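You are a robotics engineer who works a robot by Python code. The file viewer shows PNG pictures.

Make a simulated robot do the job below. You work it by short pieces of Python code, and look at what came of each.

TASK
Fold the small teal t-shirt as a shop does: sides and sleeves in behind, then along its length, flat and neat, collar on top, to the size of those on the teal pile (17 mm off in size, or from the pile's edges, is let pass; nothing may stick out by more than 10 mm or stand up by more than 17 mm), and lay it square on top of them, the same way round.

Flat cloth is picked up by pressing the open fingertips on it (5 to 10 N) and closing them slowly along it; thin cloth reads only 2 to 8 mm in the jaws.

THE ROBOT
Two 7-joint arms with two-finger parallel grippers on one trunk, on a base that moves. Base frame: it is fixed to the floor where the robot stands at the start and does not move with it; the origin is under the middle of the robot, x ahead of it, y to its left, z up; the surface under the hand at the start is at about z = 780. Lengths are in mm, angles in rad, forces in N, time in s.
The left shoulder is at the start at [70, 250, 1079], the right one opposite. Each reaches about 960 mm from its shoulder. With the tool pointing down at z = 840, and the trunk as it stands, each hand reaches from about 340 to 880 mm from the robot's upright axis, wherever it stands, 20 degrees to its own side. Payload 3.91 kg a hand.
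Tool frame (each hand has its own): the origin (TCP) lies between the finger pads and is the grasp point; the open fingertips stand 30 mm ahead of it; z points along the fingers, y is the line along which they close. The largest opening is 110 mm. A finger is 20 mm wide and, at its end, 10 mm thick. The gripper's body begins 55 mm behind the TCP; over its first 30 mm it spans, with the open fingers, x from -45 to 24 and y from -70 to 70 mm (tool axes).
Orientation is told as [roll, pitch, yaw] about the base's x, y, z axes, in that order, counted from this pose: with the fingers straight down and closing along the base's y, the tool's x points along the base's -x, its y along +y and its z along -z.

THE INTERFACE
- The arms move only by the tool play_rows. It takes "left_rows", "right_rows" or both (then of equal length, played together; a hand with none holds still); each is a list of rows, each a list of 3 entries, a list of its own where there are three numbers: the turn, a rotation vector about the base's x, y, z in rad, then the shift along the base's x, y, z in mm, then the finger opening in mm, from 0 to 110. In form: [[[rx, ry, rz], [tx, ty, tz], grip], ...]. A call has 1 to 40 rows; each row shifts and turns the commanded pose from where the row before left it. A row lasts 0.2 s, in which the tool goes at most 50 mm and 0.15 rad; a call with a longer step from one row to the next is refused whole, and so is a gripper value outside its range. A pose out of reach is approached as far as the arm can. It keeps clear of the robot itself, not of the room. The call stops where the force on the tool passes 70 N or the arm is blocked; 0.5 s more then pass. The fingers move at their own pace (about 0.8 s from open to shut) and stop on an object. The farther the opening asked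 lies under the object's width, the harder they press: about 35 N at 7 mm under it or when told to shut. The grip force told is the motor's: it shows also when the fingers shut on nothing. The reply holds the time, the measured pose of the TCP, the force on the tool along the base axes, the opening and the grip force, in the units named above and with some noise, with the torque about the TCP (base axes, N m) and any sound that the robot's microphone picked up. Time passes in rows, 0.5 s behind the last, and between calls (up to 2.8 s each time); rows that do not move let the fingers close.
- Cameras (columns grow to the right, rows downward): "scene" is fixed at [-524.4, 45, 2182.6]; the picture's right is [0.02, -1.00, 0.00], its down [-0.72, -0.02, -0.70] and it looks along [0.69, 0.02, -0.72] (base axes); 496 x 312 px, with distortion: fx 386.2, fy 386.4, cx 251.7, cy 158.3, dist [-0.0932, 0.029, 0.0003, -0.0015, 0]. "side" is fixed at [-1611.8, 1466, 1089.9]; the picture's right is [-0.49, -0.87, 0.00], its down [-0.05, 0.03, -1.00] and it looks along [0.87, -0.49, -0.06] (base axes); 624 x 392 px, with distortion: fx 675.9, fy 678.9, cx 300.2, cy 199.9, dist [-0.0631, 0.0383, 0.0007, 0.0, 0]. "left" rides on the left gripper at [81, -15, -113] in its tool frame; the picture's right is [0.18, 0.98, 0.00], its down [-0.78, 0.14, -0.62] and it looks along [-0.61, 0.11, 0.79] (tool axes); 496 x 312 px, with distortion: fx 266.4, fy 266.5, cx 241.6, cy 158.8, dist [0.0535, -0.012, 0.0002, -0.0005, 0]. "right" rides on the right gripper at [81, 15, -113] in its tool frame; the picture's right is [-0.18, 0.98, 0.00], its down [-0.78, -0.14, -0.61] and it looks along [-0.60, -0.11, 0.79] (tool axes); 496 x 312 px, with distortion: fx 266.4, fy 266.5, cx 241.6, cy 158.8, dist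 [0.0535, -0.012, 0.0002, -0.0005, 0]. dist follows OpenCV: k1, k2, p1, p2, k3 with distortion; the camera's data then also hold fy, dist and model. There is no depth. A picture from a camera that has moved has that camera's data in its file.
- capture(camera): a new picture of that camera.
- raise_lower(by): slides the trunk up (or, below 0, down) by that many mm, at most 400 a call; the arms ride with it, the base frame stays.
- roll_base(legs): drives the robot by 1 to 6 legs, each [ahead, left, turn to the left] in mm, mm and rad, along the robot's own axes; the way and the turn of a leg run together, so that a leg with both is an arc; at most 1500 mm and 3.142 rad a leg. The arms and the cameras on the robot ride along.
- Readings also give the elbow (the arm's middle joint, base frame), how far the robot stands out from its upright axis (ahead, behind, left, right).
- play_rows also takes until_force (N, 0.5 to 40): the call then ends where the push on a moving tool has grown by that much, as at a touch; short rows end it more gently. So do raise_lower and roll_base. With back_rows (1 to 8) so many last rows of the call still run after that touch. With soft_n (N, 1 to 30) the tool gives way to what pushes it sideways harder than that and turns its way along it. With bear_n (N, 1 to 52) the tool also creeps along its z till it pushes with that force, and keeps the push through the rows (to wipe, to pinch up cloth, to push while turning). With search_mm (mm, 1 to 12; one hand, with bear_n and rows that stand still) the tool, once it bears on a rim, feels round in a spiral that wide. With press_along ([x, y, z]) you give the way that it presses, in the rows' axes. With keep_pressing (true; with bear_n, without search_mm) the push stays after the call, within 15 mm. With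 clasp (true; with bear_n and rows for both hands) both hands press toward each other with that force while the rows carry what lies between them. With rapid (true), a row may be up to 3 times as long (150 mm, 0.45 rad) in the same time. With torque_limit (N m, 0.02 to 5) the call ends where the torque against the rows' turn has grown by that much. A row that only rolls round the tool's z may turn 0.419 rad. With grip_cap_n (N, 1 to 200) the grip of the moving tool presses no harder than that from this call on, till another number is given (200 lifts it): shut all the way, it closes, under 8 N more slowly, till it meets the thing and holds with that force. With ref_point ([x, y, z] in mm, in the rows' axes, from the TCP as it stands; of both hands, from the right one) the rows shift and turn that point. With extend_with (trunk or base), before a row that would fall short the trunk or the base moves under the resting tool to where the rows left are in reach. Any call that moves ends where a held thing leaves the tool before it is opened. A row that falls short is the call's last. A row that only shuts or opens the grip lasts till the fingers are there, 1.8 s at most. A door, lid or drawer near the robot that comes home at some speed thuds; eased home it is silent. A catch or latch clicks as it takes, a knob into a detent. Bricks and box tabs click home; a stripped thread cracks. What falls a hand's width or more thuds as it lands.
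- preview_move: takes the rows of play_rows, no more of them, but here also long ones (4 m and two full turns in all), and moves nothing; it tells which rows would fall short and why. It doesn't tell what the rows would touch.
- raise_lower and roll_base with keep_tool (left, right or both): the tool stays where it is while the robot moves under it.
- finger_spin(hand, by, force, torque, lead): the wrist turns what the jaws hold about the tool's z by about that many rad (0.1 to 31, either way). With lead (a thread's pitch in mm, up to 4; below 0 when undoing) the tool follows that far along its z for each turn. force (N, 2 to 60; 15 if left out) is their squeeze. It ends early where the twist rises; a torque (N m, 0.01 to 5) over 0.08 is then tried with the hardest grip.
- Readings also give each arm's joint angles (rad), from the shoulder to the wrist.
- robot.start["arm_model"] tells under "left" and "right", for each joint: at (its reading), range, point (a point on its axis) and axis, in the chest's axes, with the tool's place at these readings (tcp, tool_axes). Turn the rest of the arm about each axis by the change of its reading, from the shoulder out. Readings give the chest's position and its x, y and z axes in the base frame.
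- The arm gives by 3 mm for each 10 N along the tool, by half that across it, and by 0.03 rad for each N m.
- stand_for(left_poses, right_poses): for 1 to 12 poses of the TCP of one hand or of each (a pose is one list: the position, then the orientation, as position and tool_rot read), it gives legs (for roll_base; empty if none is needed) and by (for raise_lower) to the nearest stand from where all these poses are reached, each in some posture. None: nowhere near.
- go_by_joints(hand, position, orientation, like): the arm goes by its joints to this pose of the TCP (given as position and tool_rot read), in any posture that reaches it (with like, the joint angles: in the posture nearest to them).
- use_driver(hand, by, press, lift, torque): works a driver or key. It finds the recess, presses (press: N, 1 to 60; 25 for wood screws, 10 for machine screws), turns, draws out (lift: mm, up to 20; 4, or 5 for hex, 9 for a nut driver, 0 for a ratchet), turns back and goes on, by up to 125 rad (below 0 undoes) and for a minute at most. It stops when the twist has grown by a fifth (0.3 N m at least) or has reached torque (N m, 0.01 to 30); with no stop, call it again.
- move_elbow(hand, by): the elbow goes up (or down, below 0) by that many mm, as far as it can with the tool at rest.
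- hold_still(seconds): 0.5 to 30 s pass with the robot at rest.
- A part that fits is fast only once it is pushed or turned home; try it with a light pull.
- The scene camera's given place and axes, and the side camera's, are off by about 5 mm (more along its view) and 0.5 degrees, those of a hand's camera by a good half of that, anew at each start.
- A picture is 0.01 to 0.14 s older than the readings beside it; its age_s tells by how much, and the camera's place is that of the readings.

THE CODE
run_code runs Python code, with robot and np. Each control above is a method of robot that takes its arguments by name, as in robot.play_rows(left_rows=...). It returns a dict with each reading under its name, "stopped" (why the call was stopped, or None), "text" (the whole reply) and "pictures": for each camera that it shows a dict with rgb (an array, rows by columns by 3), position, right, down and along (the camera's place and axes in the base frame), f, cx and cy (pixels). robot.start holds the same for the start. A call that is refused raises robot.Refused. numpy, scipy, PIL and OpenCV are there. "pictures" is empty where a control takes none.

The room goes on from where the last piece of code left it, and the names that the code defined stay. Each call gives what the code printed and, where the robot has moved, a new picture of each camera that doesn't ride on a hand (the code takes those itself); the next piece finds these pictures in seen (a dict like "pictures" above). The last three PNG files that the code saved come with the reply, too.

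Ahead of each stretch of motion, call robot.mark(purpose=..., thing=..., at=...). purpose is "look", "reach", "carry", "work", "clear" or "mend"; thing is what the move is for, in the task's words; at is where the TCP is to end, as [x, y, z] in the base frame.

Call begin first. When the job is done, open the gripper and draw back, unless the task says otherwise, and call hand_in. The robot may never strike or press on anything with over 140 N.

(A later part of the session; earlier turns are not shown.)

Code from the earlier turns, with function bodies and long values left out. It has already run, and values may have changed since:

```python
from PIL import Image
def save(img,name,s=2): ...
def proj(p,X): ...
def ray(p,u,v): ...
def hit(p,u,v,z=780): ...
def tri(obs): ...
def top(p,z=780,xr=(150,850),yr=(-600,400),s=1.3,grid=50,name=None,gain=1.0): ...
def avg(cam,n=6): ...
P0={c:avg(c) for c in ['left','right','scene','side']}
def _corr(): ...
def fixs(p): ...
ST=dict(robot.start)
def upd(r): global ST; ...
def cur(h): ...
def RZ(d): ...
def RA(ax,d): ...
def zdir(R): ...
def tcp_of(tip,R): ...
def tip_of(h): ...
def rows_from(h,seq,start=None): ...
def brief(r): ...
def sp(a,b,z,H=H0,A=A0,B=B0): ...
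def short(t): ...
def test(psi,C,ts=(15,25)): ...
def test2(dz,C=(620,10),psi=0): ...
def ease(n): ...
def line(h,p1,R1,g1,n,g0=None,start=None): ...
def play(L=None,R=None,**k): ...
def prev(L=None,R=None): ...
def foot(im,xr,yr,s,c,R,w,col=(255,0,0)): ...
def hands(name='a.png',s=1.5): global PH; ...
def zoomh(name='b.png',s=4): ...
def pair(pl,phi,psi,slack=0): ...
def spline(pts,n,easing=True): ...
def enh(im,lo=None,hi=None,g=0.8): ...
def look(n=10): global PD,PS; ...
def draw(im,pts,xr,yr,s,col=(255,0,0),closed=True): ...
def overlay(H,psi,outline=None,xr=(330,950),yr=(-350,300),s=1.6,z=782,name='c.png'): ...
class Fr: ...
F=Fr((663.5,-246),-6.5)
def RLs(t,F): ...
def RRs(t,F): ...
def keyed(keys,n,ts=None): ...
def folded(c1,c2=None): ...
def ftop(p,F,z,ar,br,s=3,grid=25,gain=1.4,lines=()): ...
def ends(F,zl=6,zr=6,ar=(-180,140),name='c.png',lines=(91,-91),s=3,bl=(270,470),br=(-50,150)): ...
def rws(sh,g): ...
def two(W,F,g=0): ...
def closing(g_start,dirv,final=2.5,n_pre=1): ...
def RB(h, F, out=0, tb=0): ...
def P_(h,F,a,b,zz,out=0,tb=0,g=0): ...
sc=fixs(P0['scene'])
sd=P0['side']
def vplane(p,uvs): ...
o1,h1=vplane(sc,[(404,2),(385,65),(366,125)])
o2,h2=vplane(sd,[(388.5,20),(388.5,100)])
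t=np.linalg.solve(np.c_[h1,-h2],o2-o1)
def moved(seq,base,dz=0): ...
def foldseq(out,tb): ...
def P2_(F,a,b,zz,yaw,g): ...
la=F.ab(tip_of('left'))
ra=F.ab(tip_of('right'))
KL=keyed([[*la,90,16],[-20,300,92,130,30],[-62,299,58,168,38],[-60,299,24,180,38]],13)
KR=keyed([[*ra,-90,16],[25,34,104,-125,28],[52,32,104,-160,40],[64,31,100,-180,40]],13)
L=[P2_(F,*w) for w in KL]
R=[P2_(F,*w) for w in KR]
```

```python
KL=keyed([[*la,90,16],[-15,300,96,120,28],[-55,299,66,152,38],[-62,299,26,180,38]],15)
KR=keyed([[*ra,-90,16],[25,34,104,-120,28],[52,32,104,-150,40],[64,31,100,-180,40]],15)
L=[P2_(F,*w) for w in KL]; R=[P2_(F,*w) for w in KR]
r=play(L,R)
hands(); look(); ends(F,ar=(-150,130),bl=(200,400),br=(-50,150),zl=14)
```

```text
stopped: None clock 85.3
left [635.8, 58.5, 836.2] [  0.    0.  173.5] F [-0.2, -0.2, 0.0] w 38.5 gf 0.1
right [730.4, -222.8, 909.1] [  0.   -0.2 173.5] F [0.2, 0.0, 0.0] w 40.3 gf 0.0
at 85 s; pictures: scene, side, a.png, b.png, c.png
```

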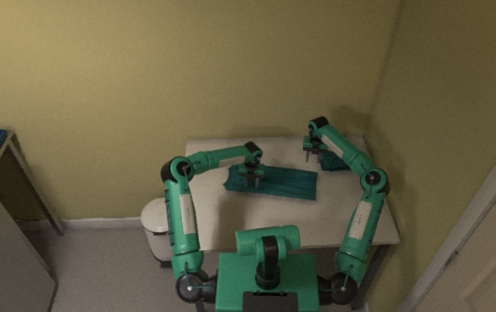

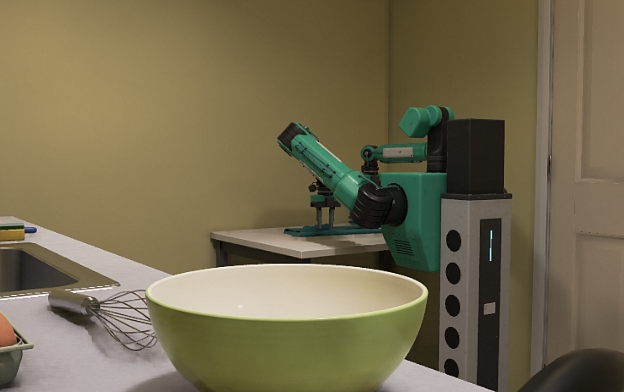

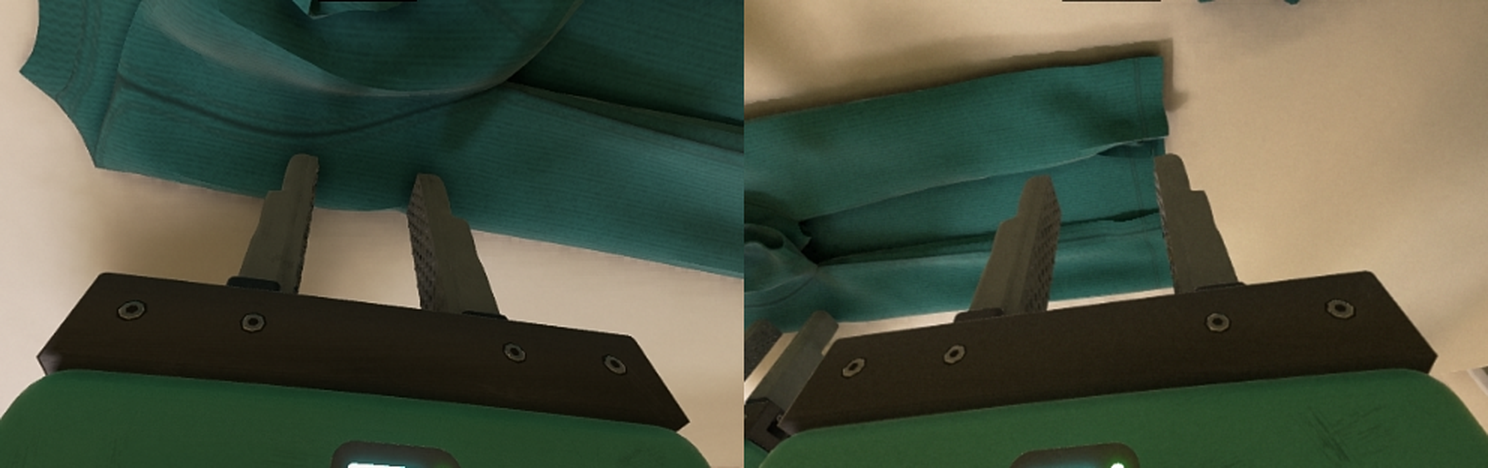

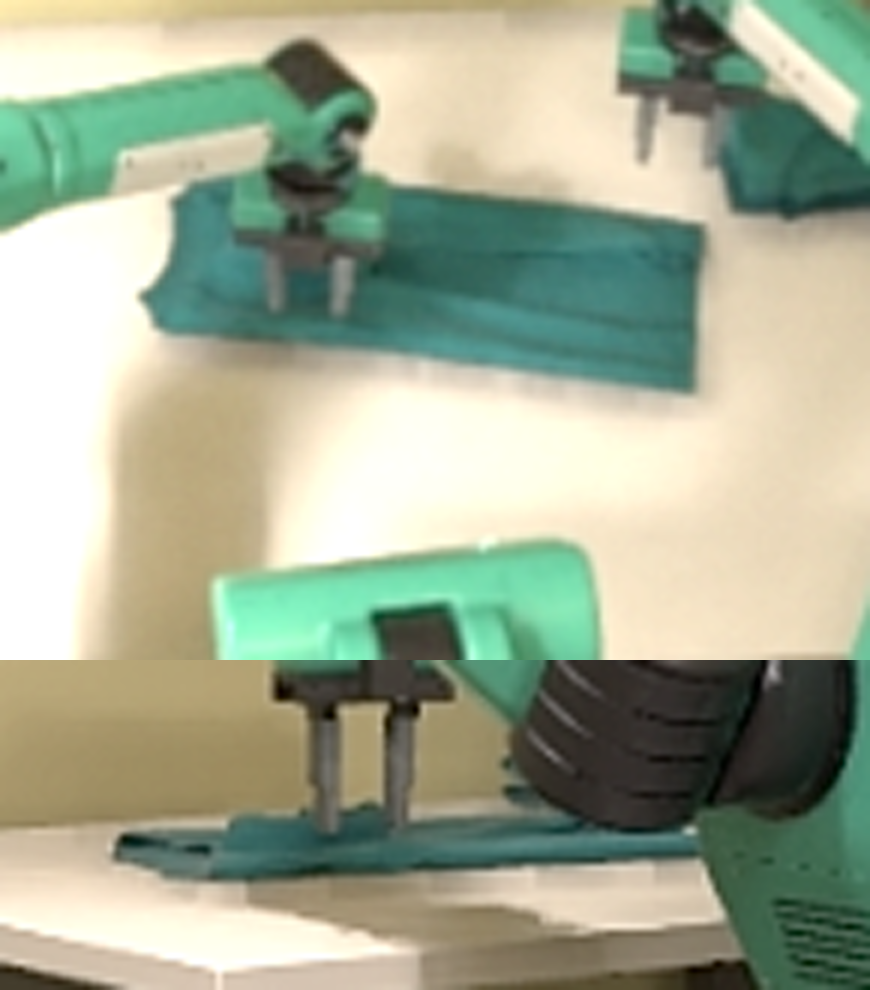

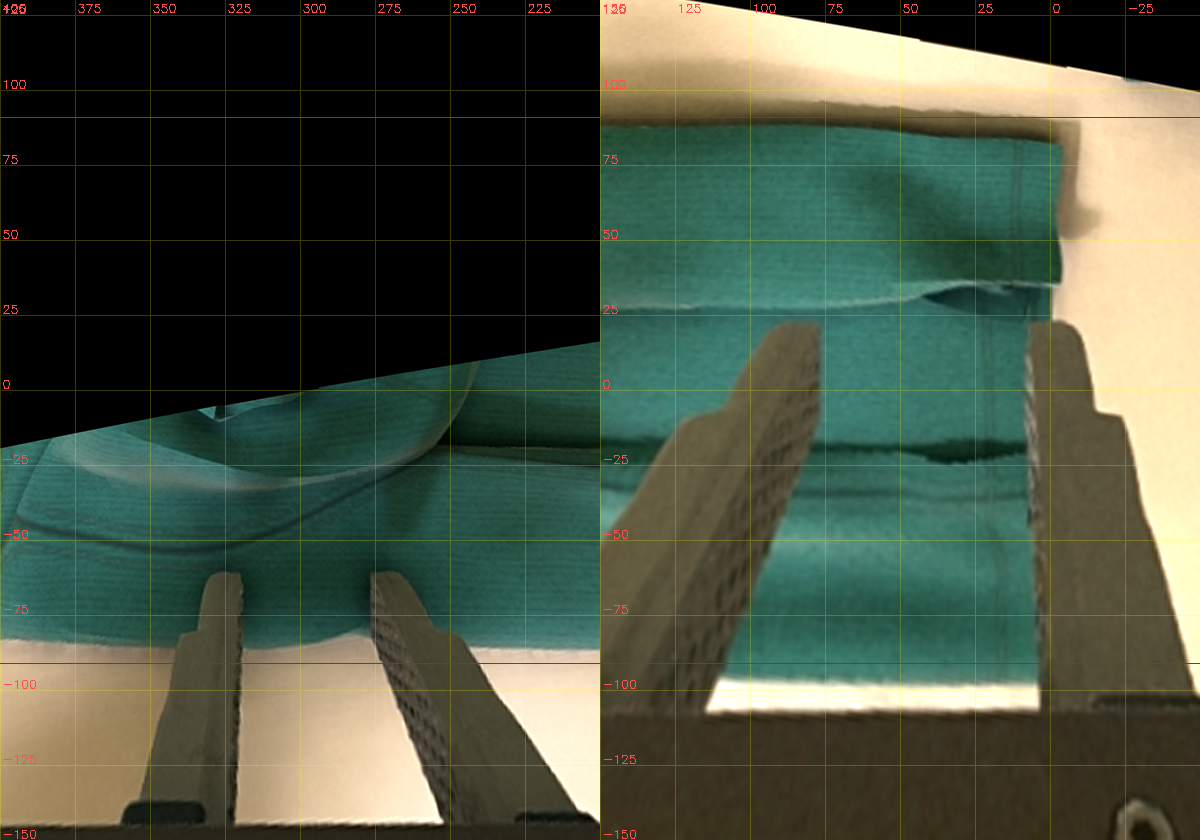

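```python
la=F.ab(tip_of('left'))
KL=keyed([[*la,180,38],[-32,301,22,180,38],[0,301,21,180,38],[30,301,18,180,38],[55,301,15,180,38],[68,301,16,180,38],[72,298,48,180,38],[66,290,90,180,38]],14)
r=play([P2_(F,*w) for w in KL],None)
hands(); look(); ends(F,ar=(-150,130),bl=(200,460),br=(-50,150),zl=10)
```

```text
stopped: None clock 88.6
left [762.4, 34.0, 899.7] [-1.000e-01  2.000e-01  1.733e+02] F [0.5, 0.2, 0.1] w 38.5 gf 0.1
right [730.5, -223.1, 909.0] [  0.   -0.2 173.5] F [0.0, 0.2, -0.1] w 40.3 gf 0.0
at 89 s; pictures: scene, side, a.png, b.png, c.png
```

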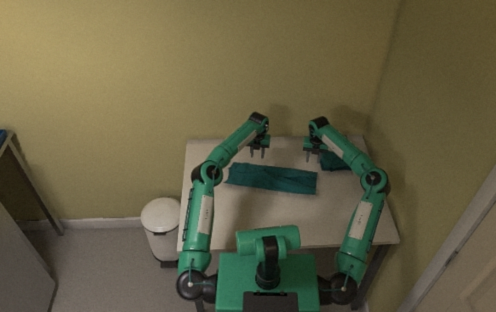

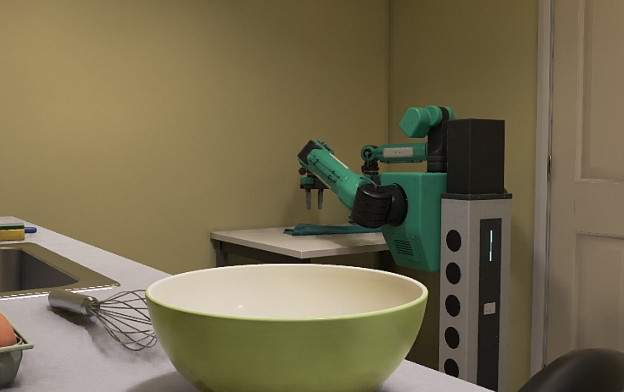

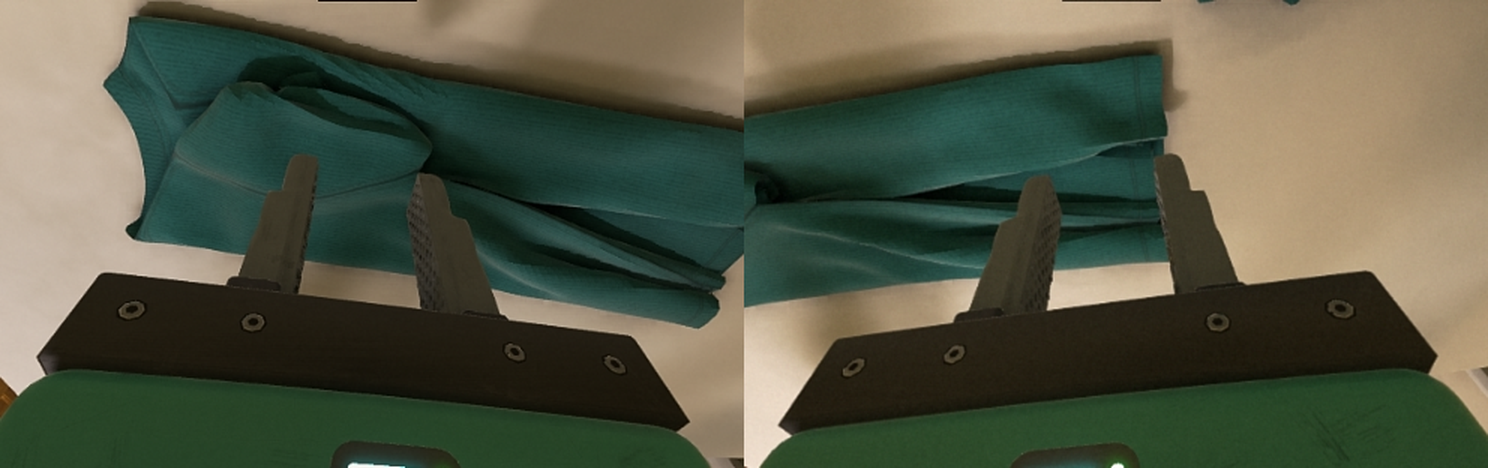

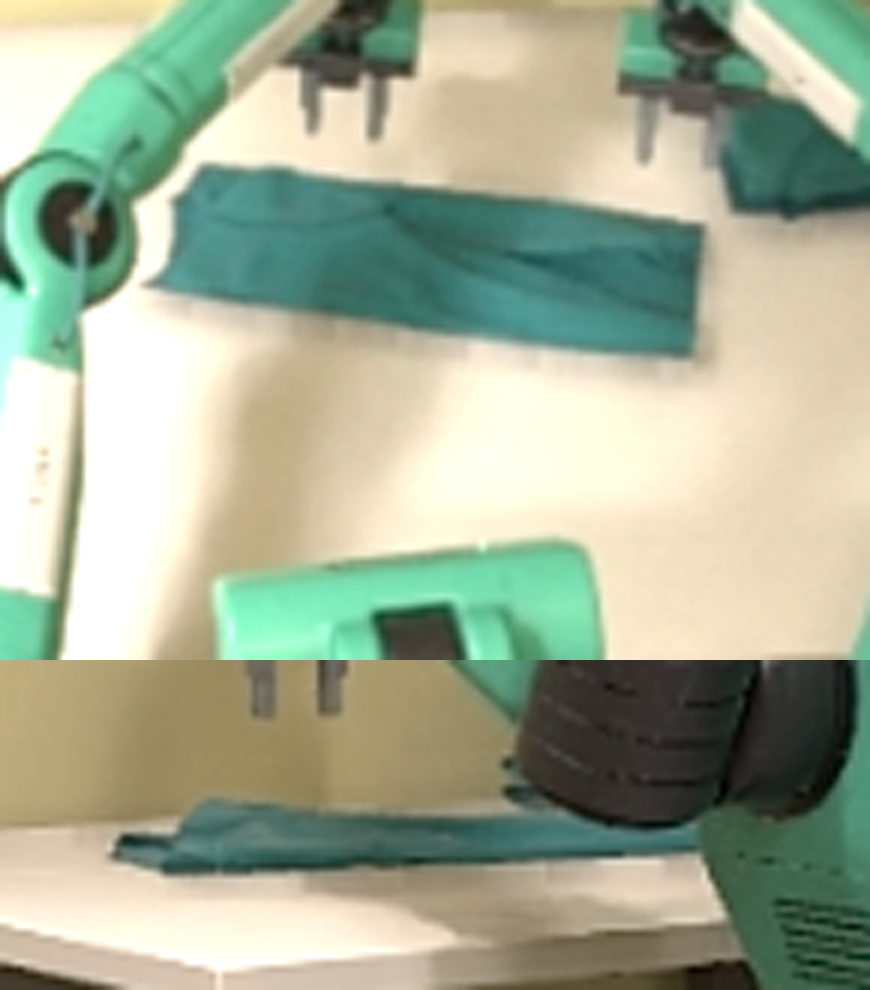

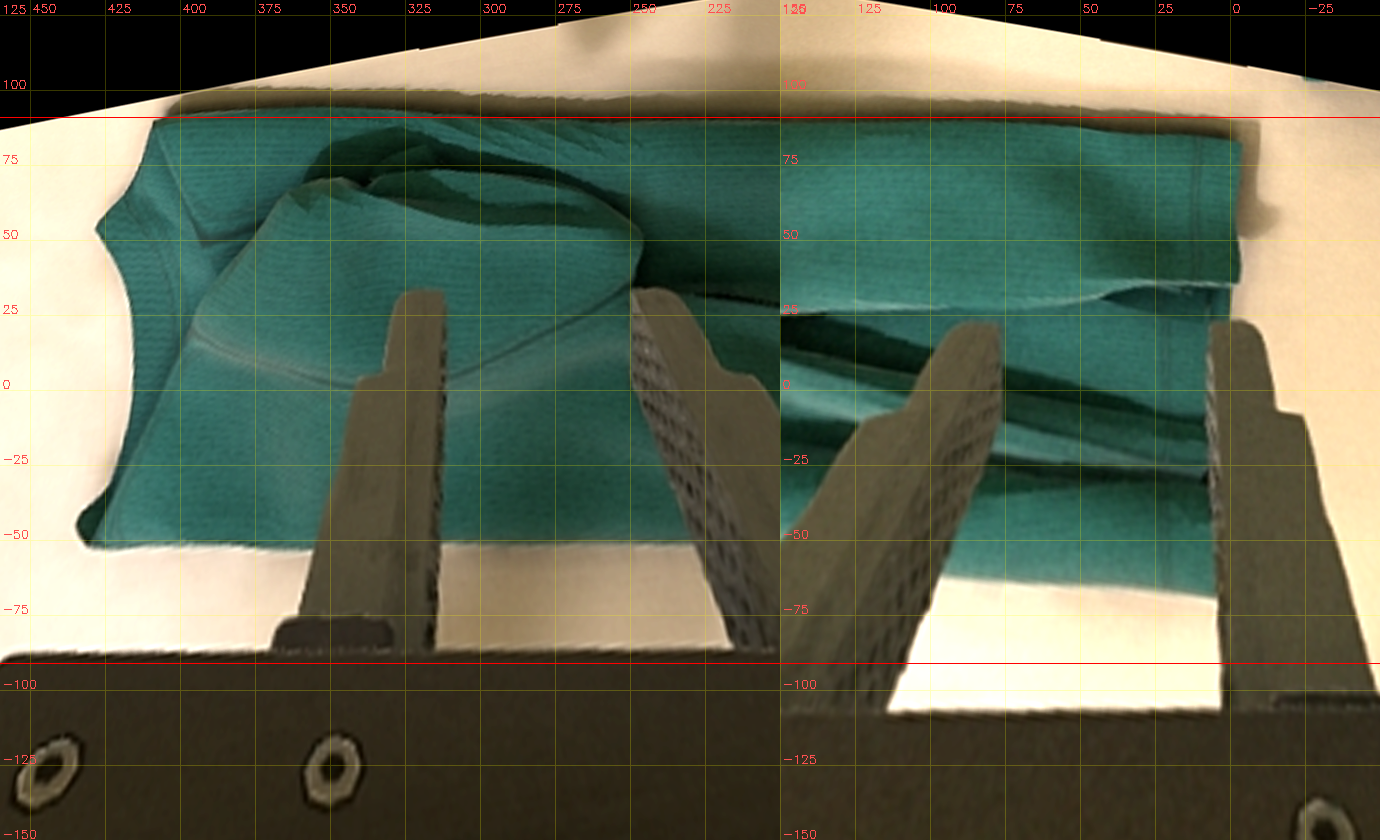

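```python
pl=avg('left',8); pr=avg('right',8); PD=avg('side',20)
save(enh(pl['rgb'][0:200,50:330],hi=150),'a.png',5)
save(enh(pr['rgb'][20:220,0:320],hi=150),'b.png',4.5)
save(enh(PD['rgb'][212:242,278:378],hi=170),'c.png',14)
print(F.ab(pl['position']),F.ab(pr['position']))
```

```text
[146.3 303.8 231.8] [145.   14.9 241.7]
at 89 s; pictures: a.png, b.png, c.png
```

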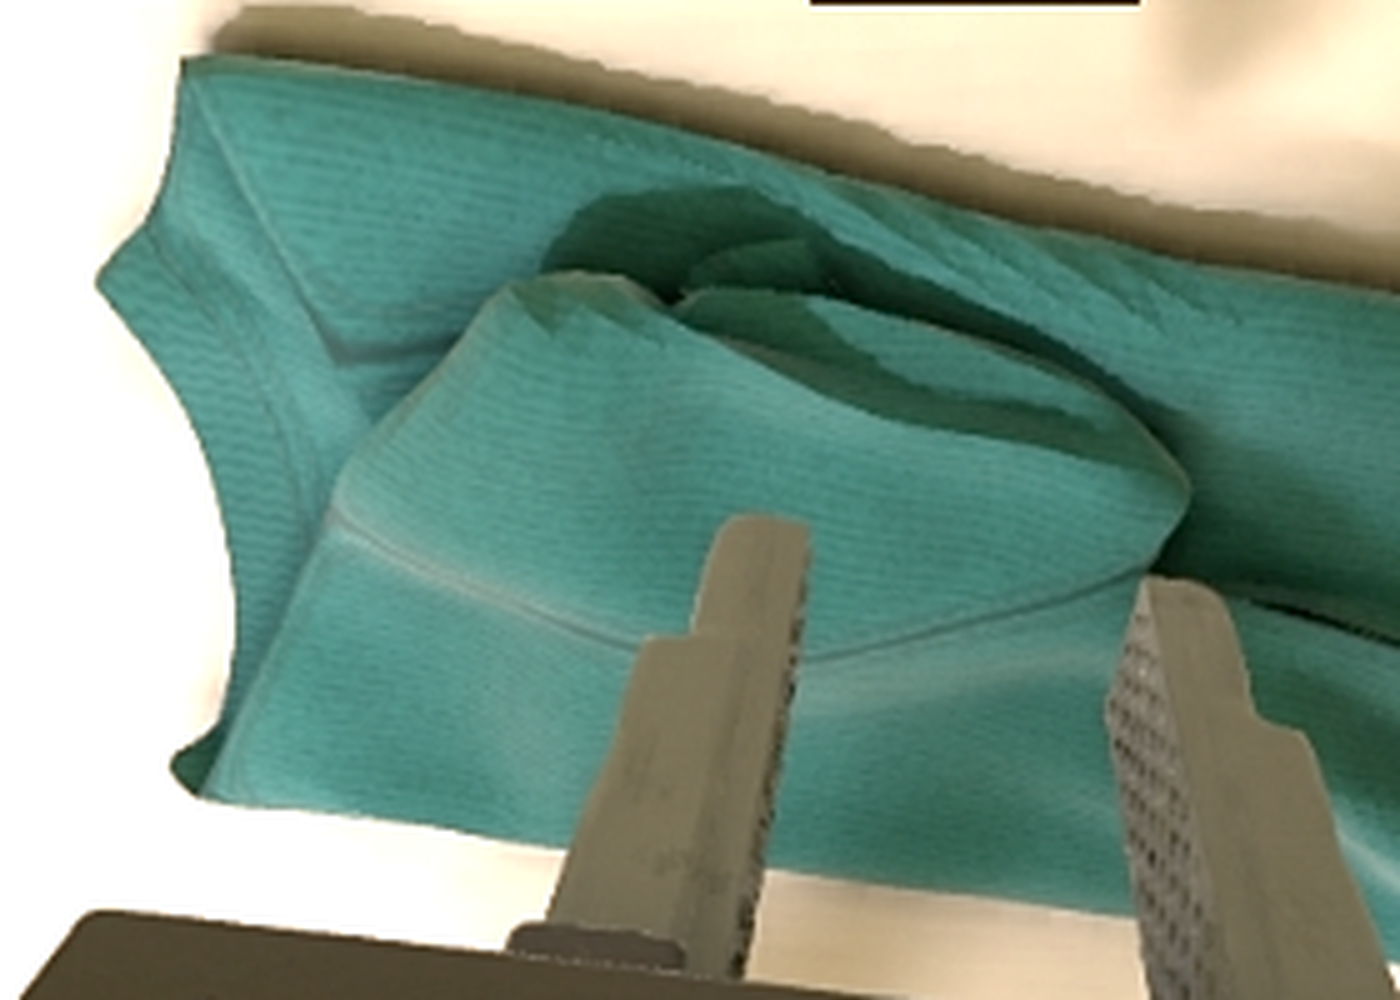

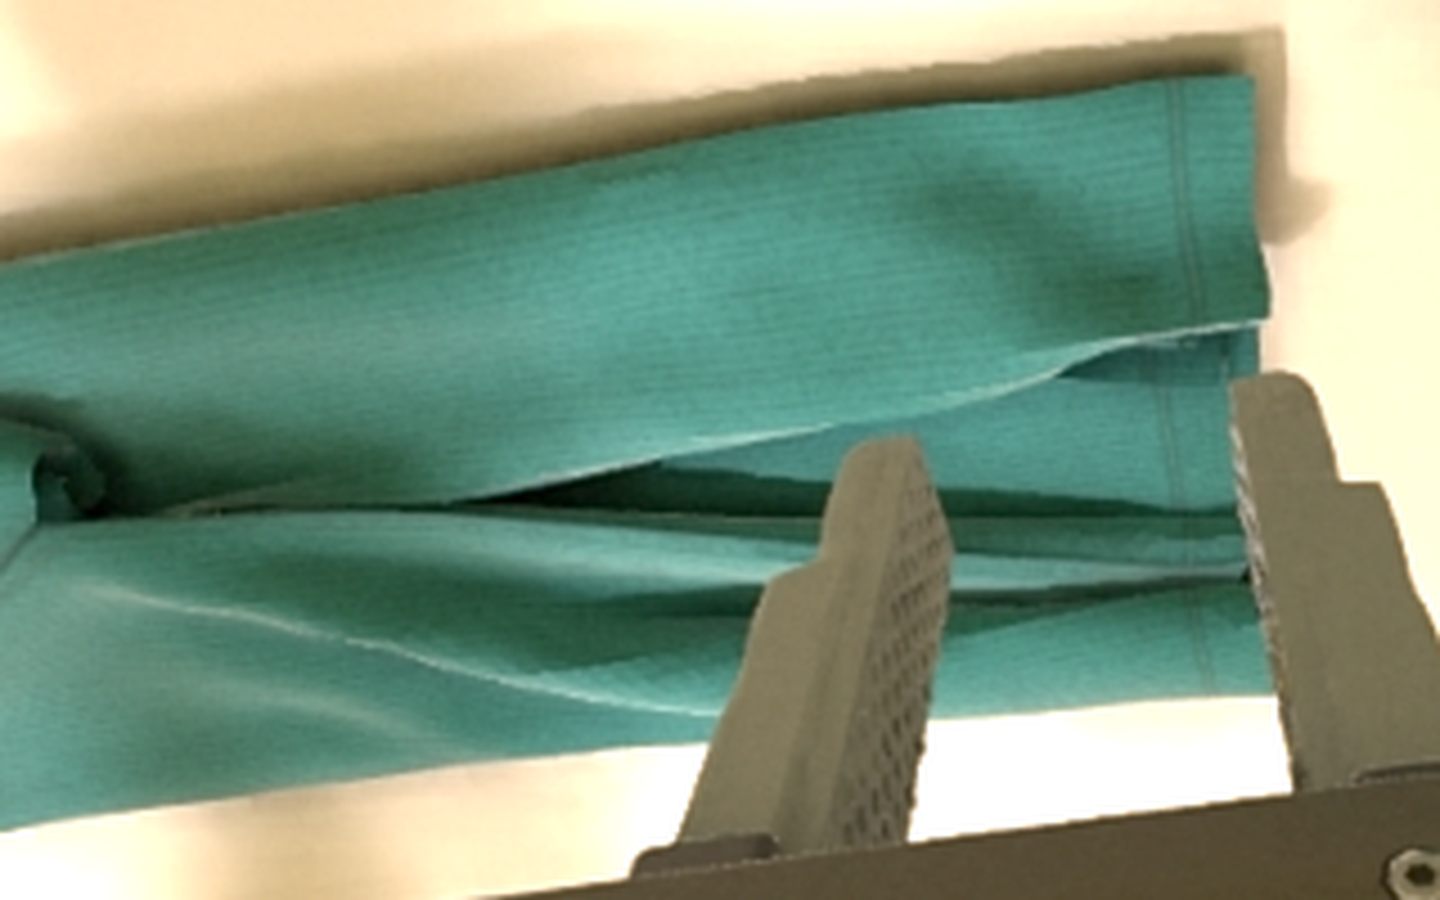

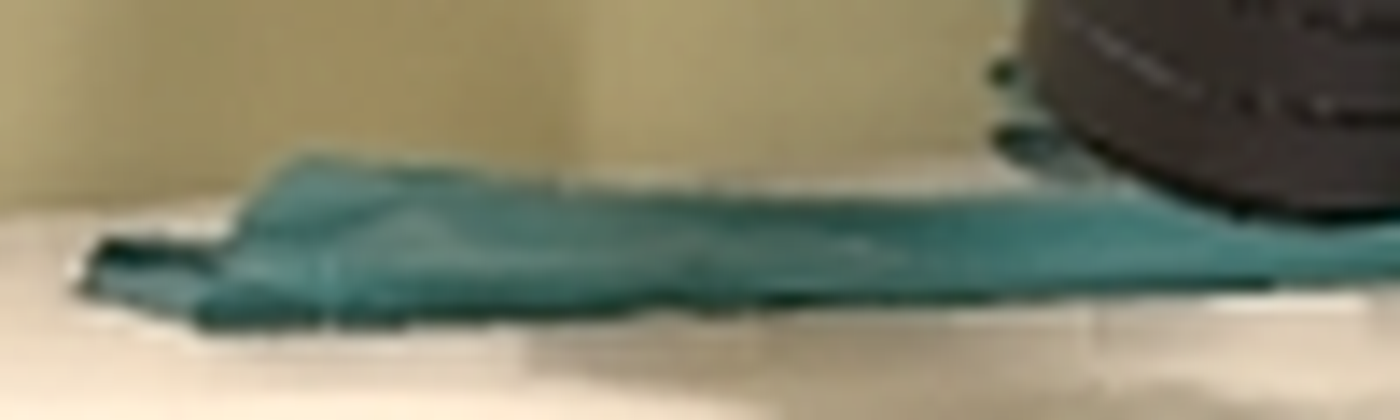

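```python
tipF=hit(pl,50+98/5,280/5,784); print('far collar tip',F.ab(tipF),'side px',proj(PD,tipF),'seen',(283.6,232.7))
off=np.array([283.6,232.7])-proj(PD,tipF)
nearc=hit(pl,50+198/5,797/5,786); print('near corner',F.ab(nearc),proj(PD,nearc)+off,(278+200/14,212+320/14))
for uv in [(50+512/5,288/5),(50+590/5,272/5),(50+750/5,345/5),(50+900/5,418/5)]:
    print(uv,[(zz,F.ab(hit(pl,*uv,780+zz))[:2].tolist(),np.round(proj(PD,hit(pl,*uv,780+zz))+off,1).tolist()) for zz in (20,30,40)])
# hem ridge seen by both hand cameras
print('hem ridge',tri([(pl,(723/1.5),280/1.5),(pr,1245/4.5,20+572/4.5)]))
X,_=tri([(pl,(723/1.5),280/1.5),(pr,1245/4.5,20+572/4.5)]);print(F.ab(X))
save(enh(pl['rgb'][120:240,380:496],hi=150),'a.png',8)
```

```text
far collar tip [ 52.  430.7   4. ] side px [288.35596002 235.61602728] seen (283.6, 232.7)
near corner [-55.8 432.3   6. ] [293.63754274 235.09972753] (292.2857142857143, 234.85714285714286)
(152.4, 57.6) [(20, [69.2, 360.6], [297.9, 227.6]), (30, [72.9, 357.9], [298.2, 225.0]), (40, [76.5, 355.2], [298.4, 222.5])]
(168.0, 54.4) [(20, [73.9, 348.8], [300.1, 227.4]), (30, [77.3, 346.7], [300.3, 224.8]), (40, [80.7, 344.6], [300.4, 222.3])]
(200.0, 69.0) [(20, [67.2, 324.0], [306.3, 227.3]), (30, [70.9, 323.0], [306.2, 224.7]), (40, [74.7, 322.1], [306.0, 222.2])]
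(230.0, 83.6) [(20, [59.6, 298.8], [312.7, 227.2]), (30, [63.7, 299.0], [312.2, 224.7]), (40, [67.8, 299.3], [311.8, 222.1])]
hem ridge (array([ 647.22135258, -235.68340149,  794.1389962 ]), [array([-0.6,  4. ]), array([-0.6, -4.2])])
[-17.3   8.4  14.1]
at 89 s; pictures: a.png
```

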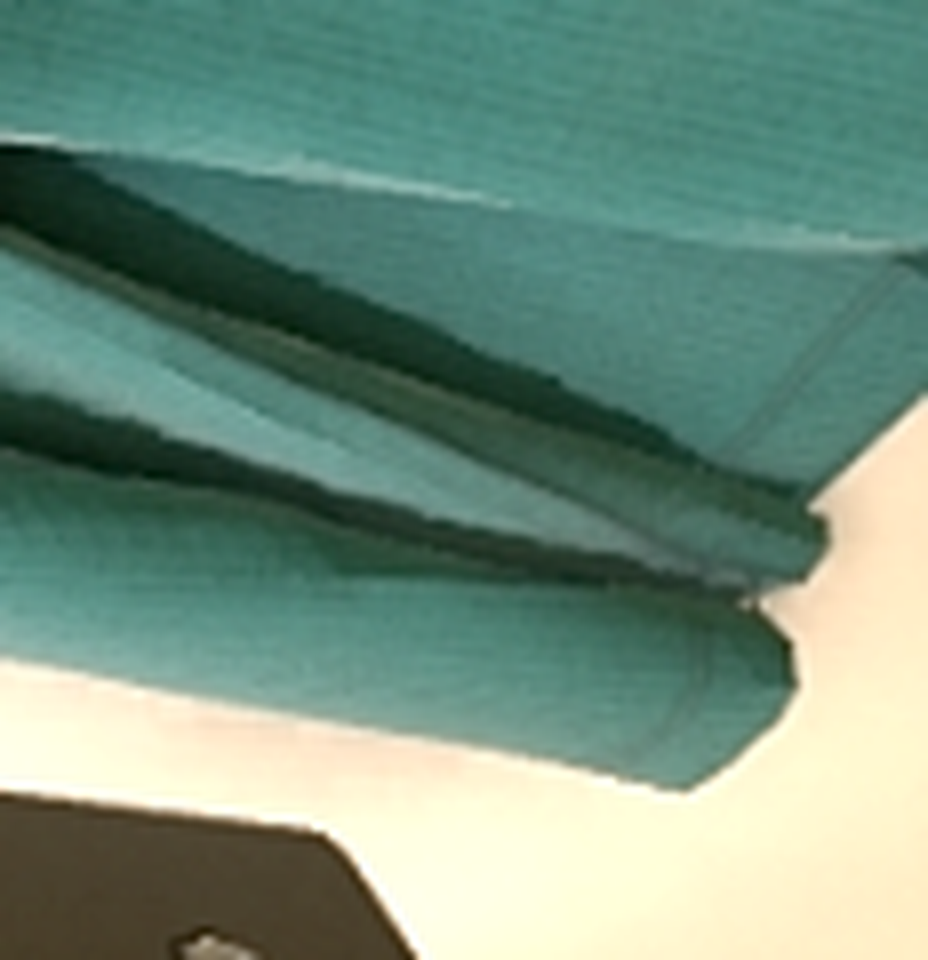

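```python
robot.mark(purpose='mend',thing='small teal t-shirt (grip the near flap to lay its fold again)',at=np.round(F.p(71,342,51)).tolist())
la=F.ab(tip_of('left')); ra=F.ab(tip_of('right'))
KL=keyed([[*la,180,38],[68,315,86,148,38],[71,338,70,116,38],[71,342,48,90,38]],14)
KR=keyed([[*ra,-180,40],[30,26,86,-148,32],[-2,21,62,-116,27],[-10,20,34,-90,27]],14)
KL=np.vstack([KL,[[71,342,zz,90,38] for zz in (37,27,22)]]); KR=np.vstack([KR,[[-10,20,zz,-90,27] for zz in (22,11,5)]])
L=[P2_(F,*w) for w in KL]; R=[P2_(F,*w) for w in KR]
if prev(L,R): r=play(L,R)
hands(); zoomh()
```

```text
every row is in reach
Traceback (most recent call last):
  File "code44", line 8, in <module>
    if prev(L,R): r=play(L,R)
                    ~~~~^^^^^
  File "code8", line 12, in play
    r=upd(robot.play_rows(**a,**k)); brief(r); return r
          ~~~~~~~~~~~~~~~^^^^^^^^^
Refused: row 7 steps farther than a row can; nothing moved
at 89 s; pictures: scene, side
```

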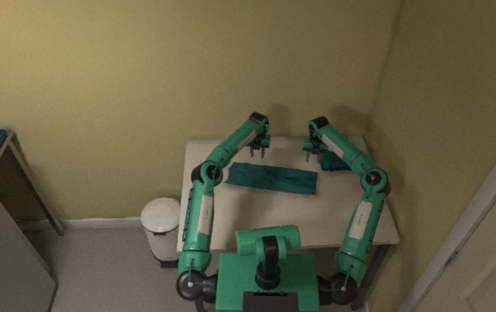

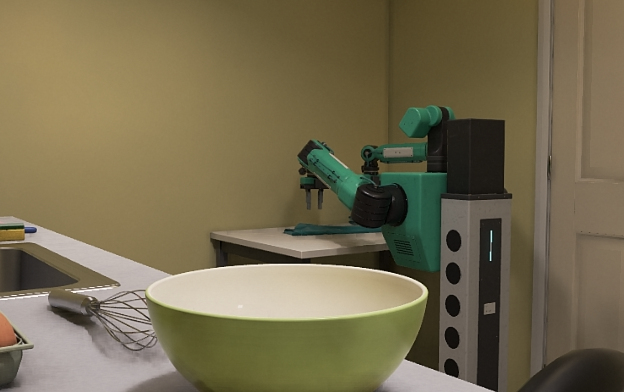

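```python
KL=keyed([[*la,180,38],[68,315,86,150,38],[71,338,72,120,38],[71,342,46,90,38]],16)
KR=keyed([[*ra,-180,40],[30,26,86,-150,32],[-2,21,62,-120,27],[-10,20,30,-90,27]],16)
L=[P2_(F,*w) for w in KL]; R=[P2_(F,*w) for w in KR]
r=play(L,R)
hands(); 
Image.fromarray(np.hstack([ftop(PH['left'],F,28,(-60,130),(270,450),4,lines=(52,90)),ftop(PH['right'],F,10,(-100,90),(-40,110),4,lines=(-23.5,3.5))])).save('b.png')
```

```text
stopped: None clock 92.2
left [772.9, 85.9, 856.1] [ 0.3 -0.2 84. ] F [0.0, 0.3, 0.1] w 38.5 gf 0.1
right [655.6, -224.6, 840.6] [ -0.1   0.1 -96.6] F [0.1, 0.2, 0.1] w 27.4 gf 0.0
at 92 s; pictures: scene, side, a.png, b.png
```

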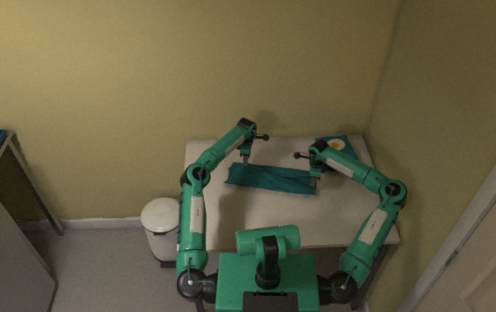

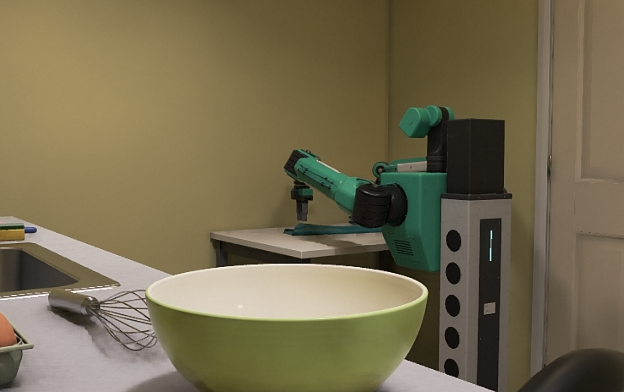

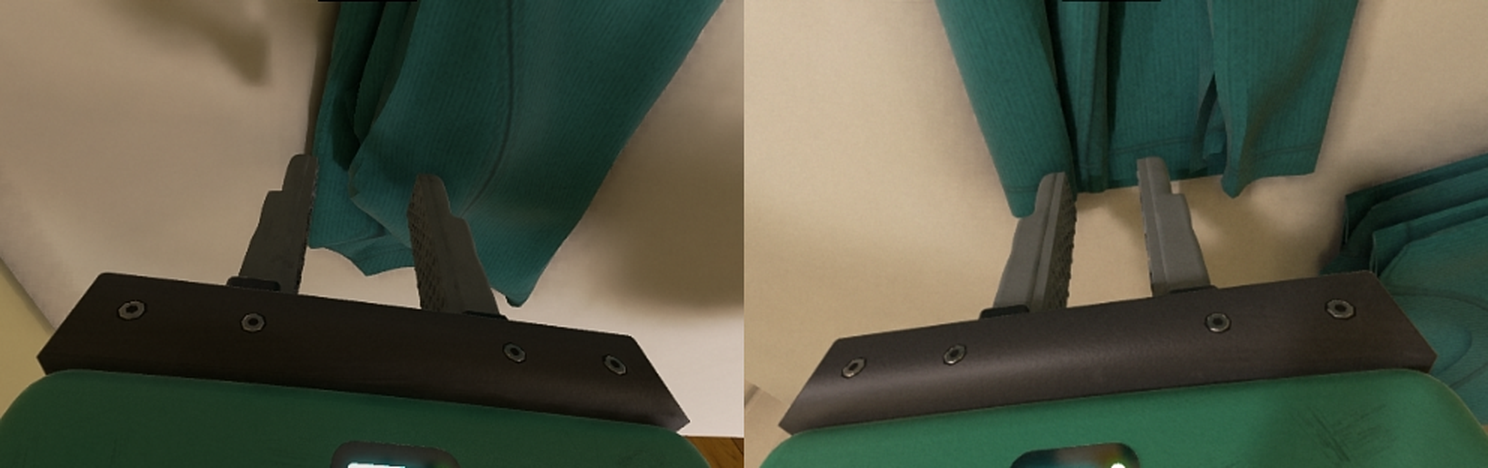

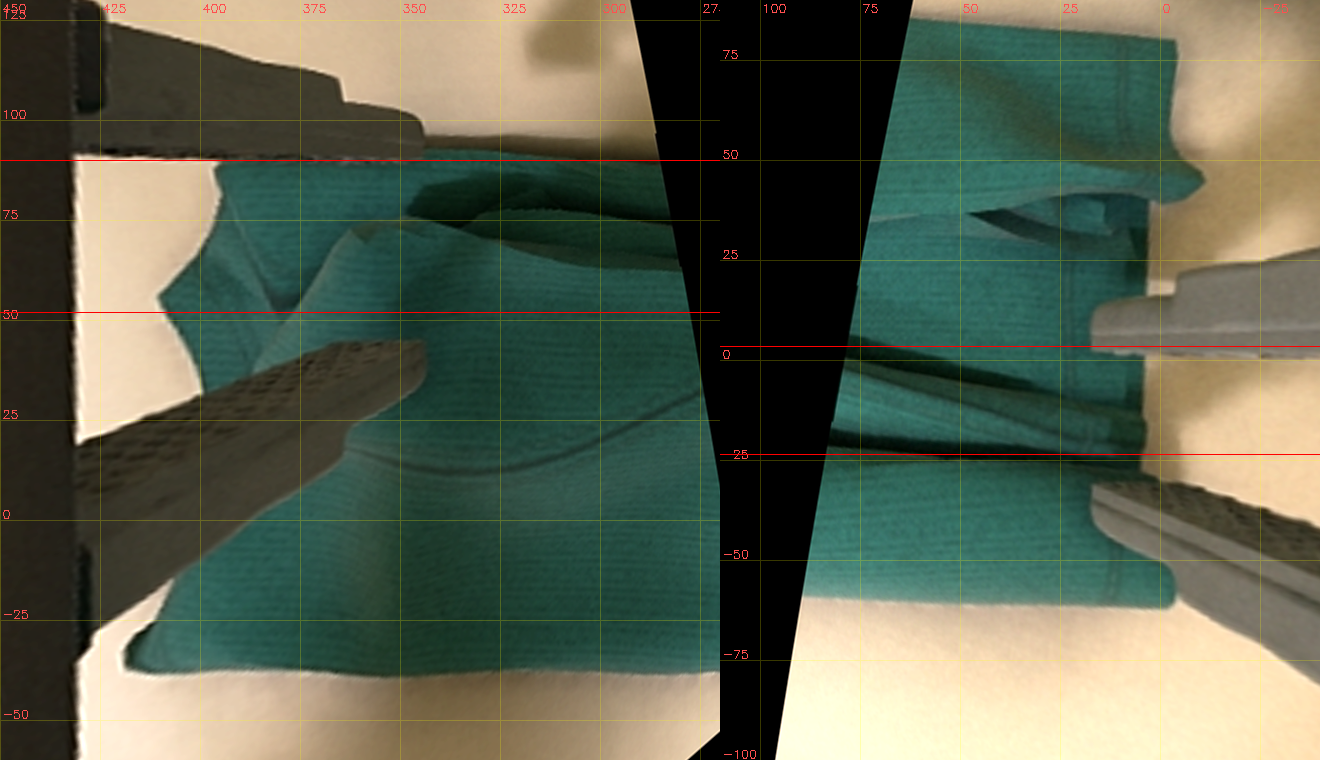

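```python
L=[P2_(F,70,342,zz,90,38) for zz in (37,27,21)]; R=[P2_(F,-11.5,20,zz,-90,27) for zz in (20,10,4.5)]
L+=[P2_(F,70-i*1.2,342,21,90,g) for i,g in enumerate((38,31,24,18,12,0,0,0))]
R+=[P2_(F,-11.5-i*1.3,20,4.5,-90,g) for i,g in enumerate((27,23,19,15,12,0,0,0))]
r=play(L,R); print(F.ab(tip_of('left')),F.ab(tip_of('right')))
hands(); zoomh()
```

```text
stopped: None clock 94.7
left [763.5, 86.9, 831.4] [ 0.   0.  83.4] F [0.2, -0.3, -0.1] w 2.6 gf 17.7
right [645.4, -223.6, 814.8] [  0.    0.  -96.7] F [1.5, 0.1, 2.8] w 0.0 gf 26.7
[ 61.7 342.1  21.4] [-20.5  20.2   4.8]
at 95 s; pictures: scene, side, a.png, b.png
```

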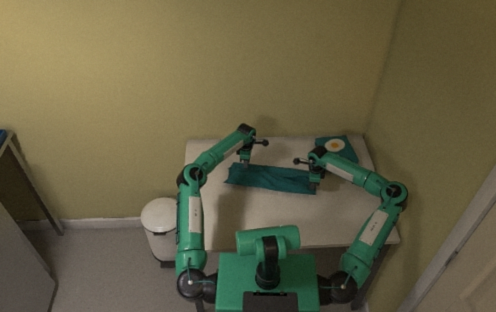

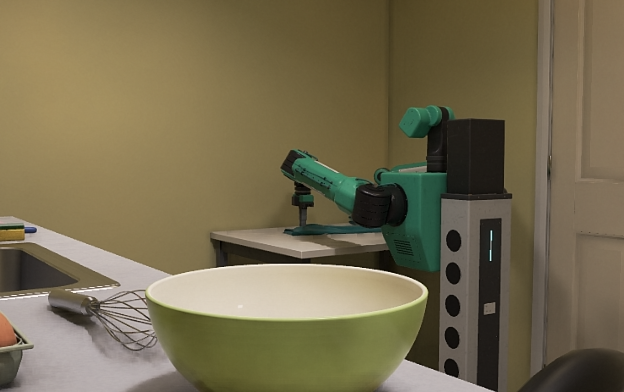

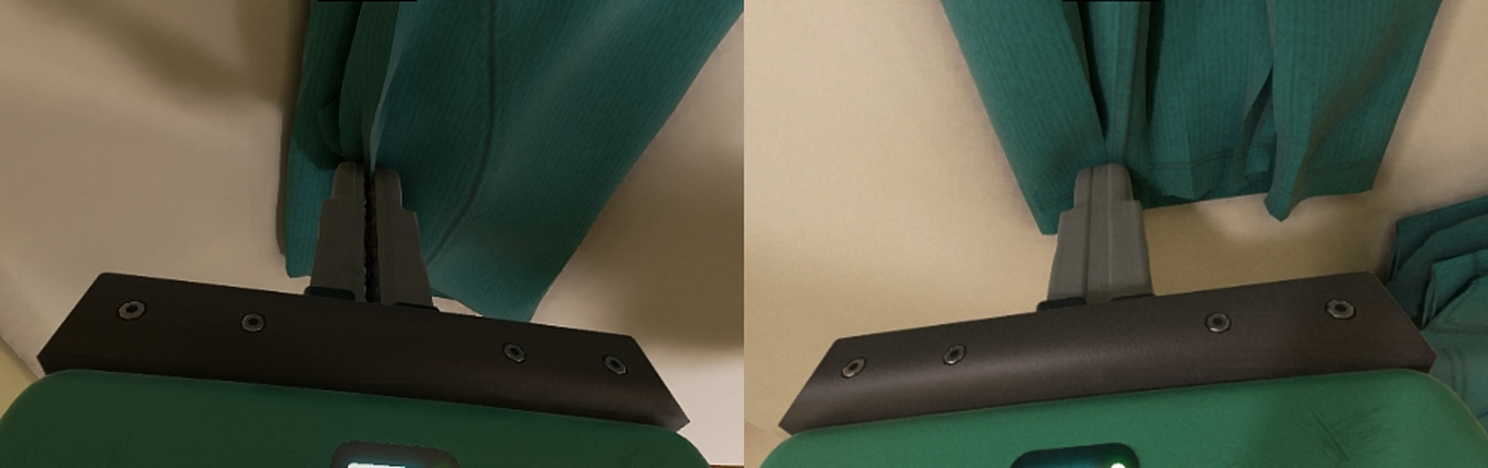

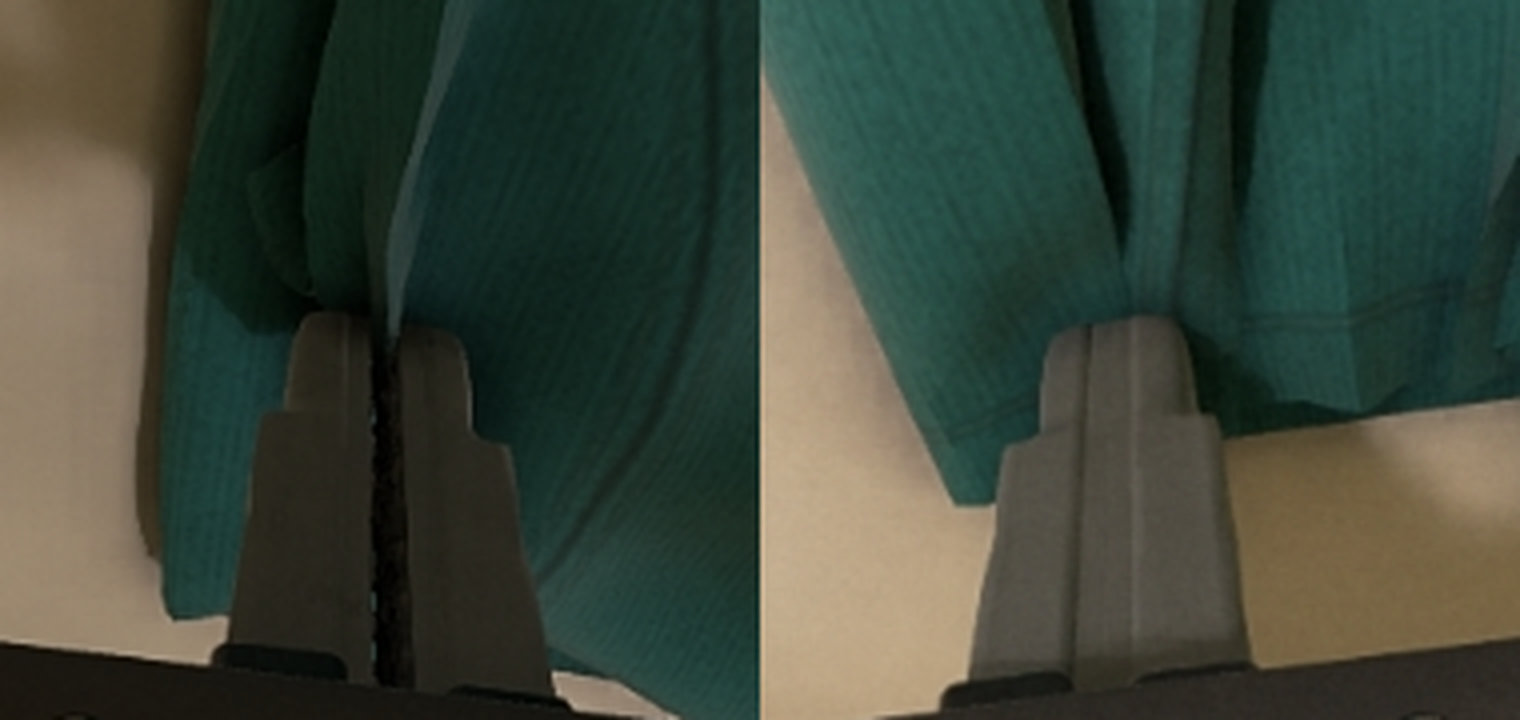

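```python
R=[P2_(F,*w) for w in [(-21,20,14,-90,0),(-26,20,26,-90,20),(-37,20,31,-90,40),(-46,20,29,-90,52),(-47,20,17,-90,52),(-47,20,7,-90,52),(-47,20,4.5,-90,52)]]
r=play(None,R)
hands(); zoomh()
```

```text
stopped: None clock 96.4
left [763.0, 86.8, 831.0] [ 0.   0.  83.4] F [0.2, 0.4, 0.0] w 2.6 gf 18.0
right [619.6, -221.3, 813.9] [ -0.1   0.1 -96.2] F [0.1, 0.3, 0.6] w 52.5 gf 0.0
at 96 s; pictures: scene, side, a.png, b.png
```

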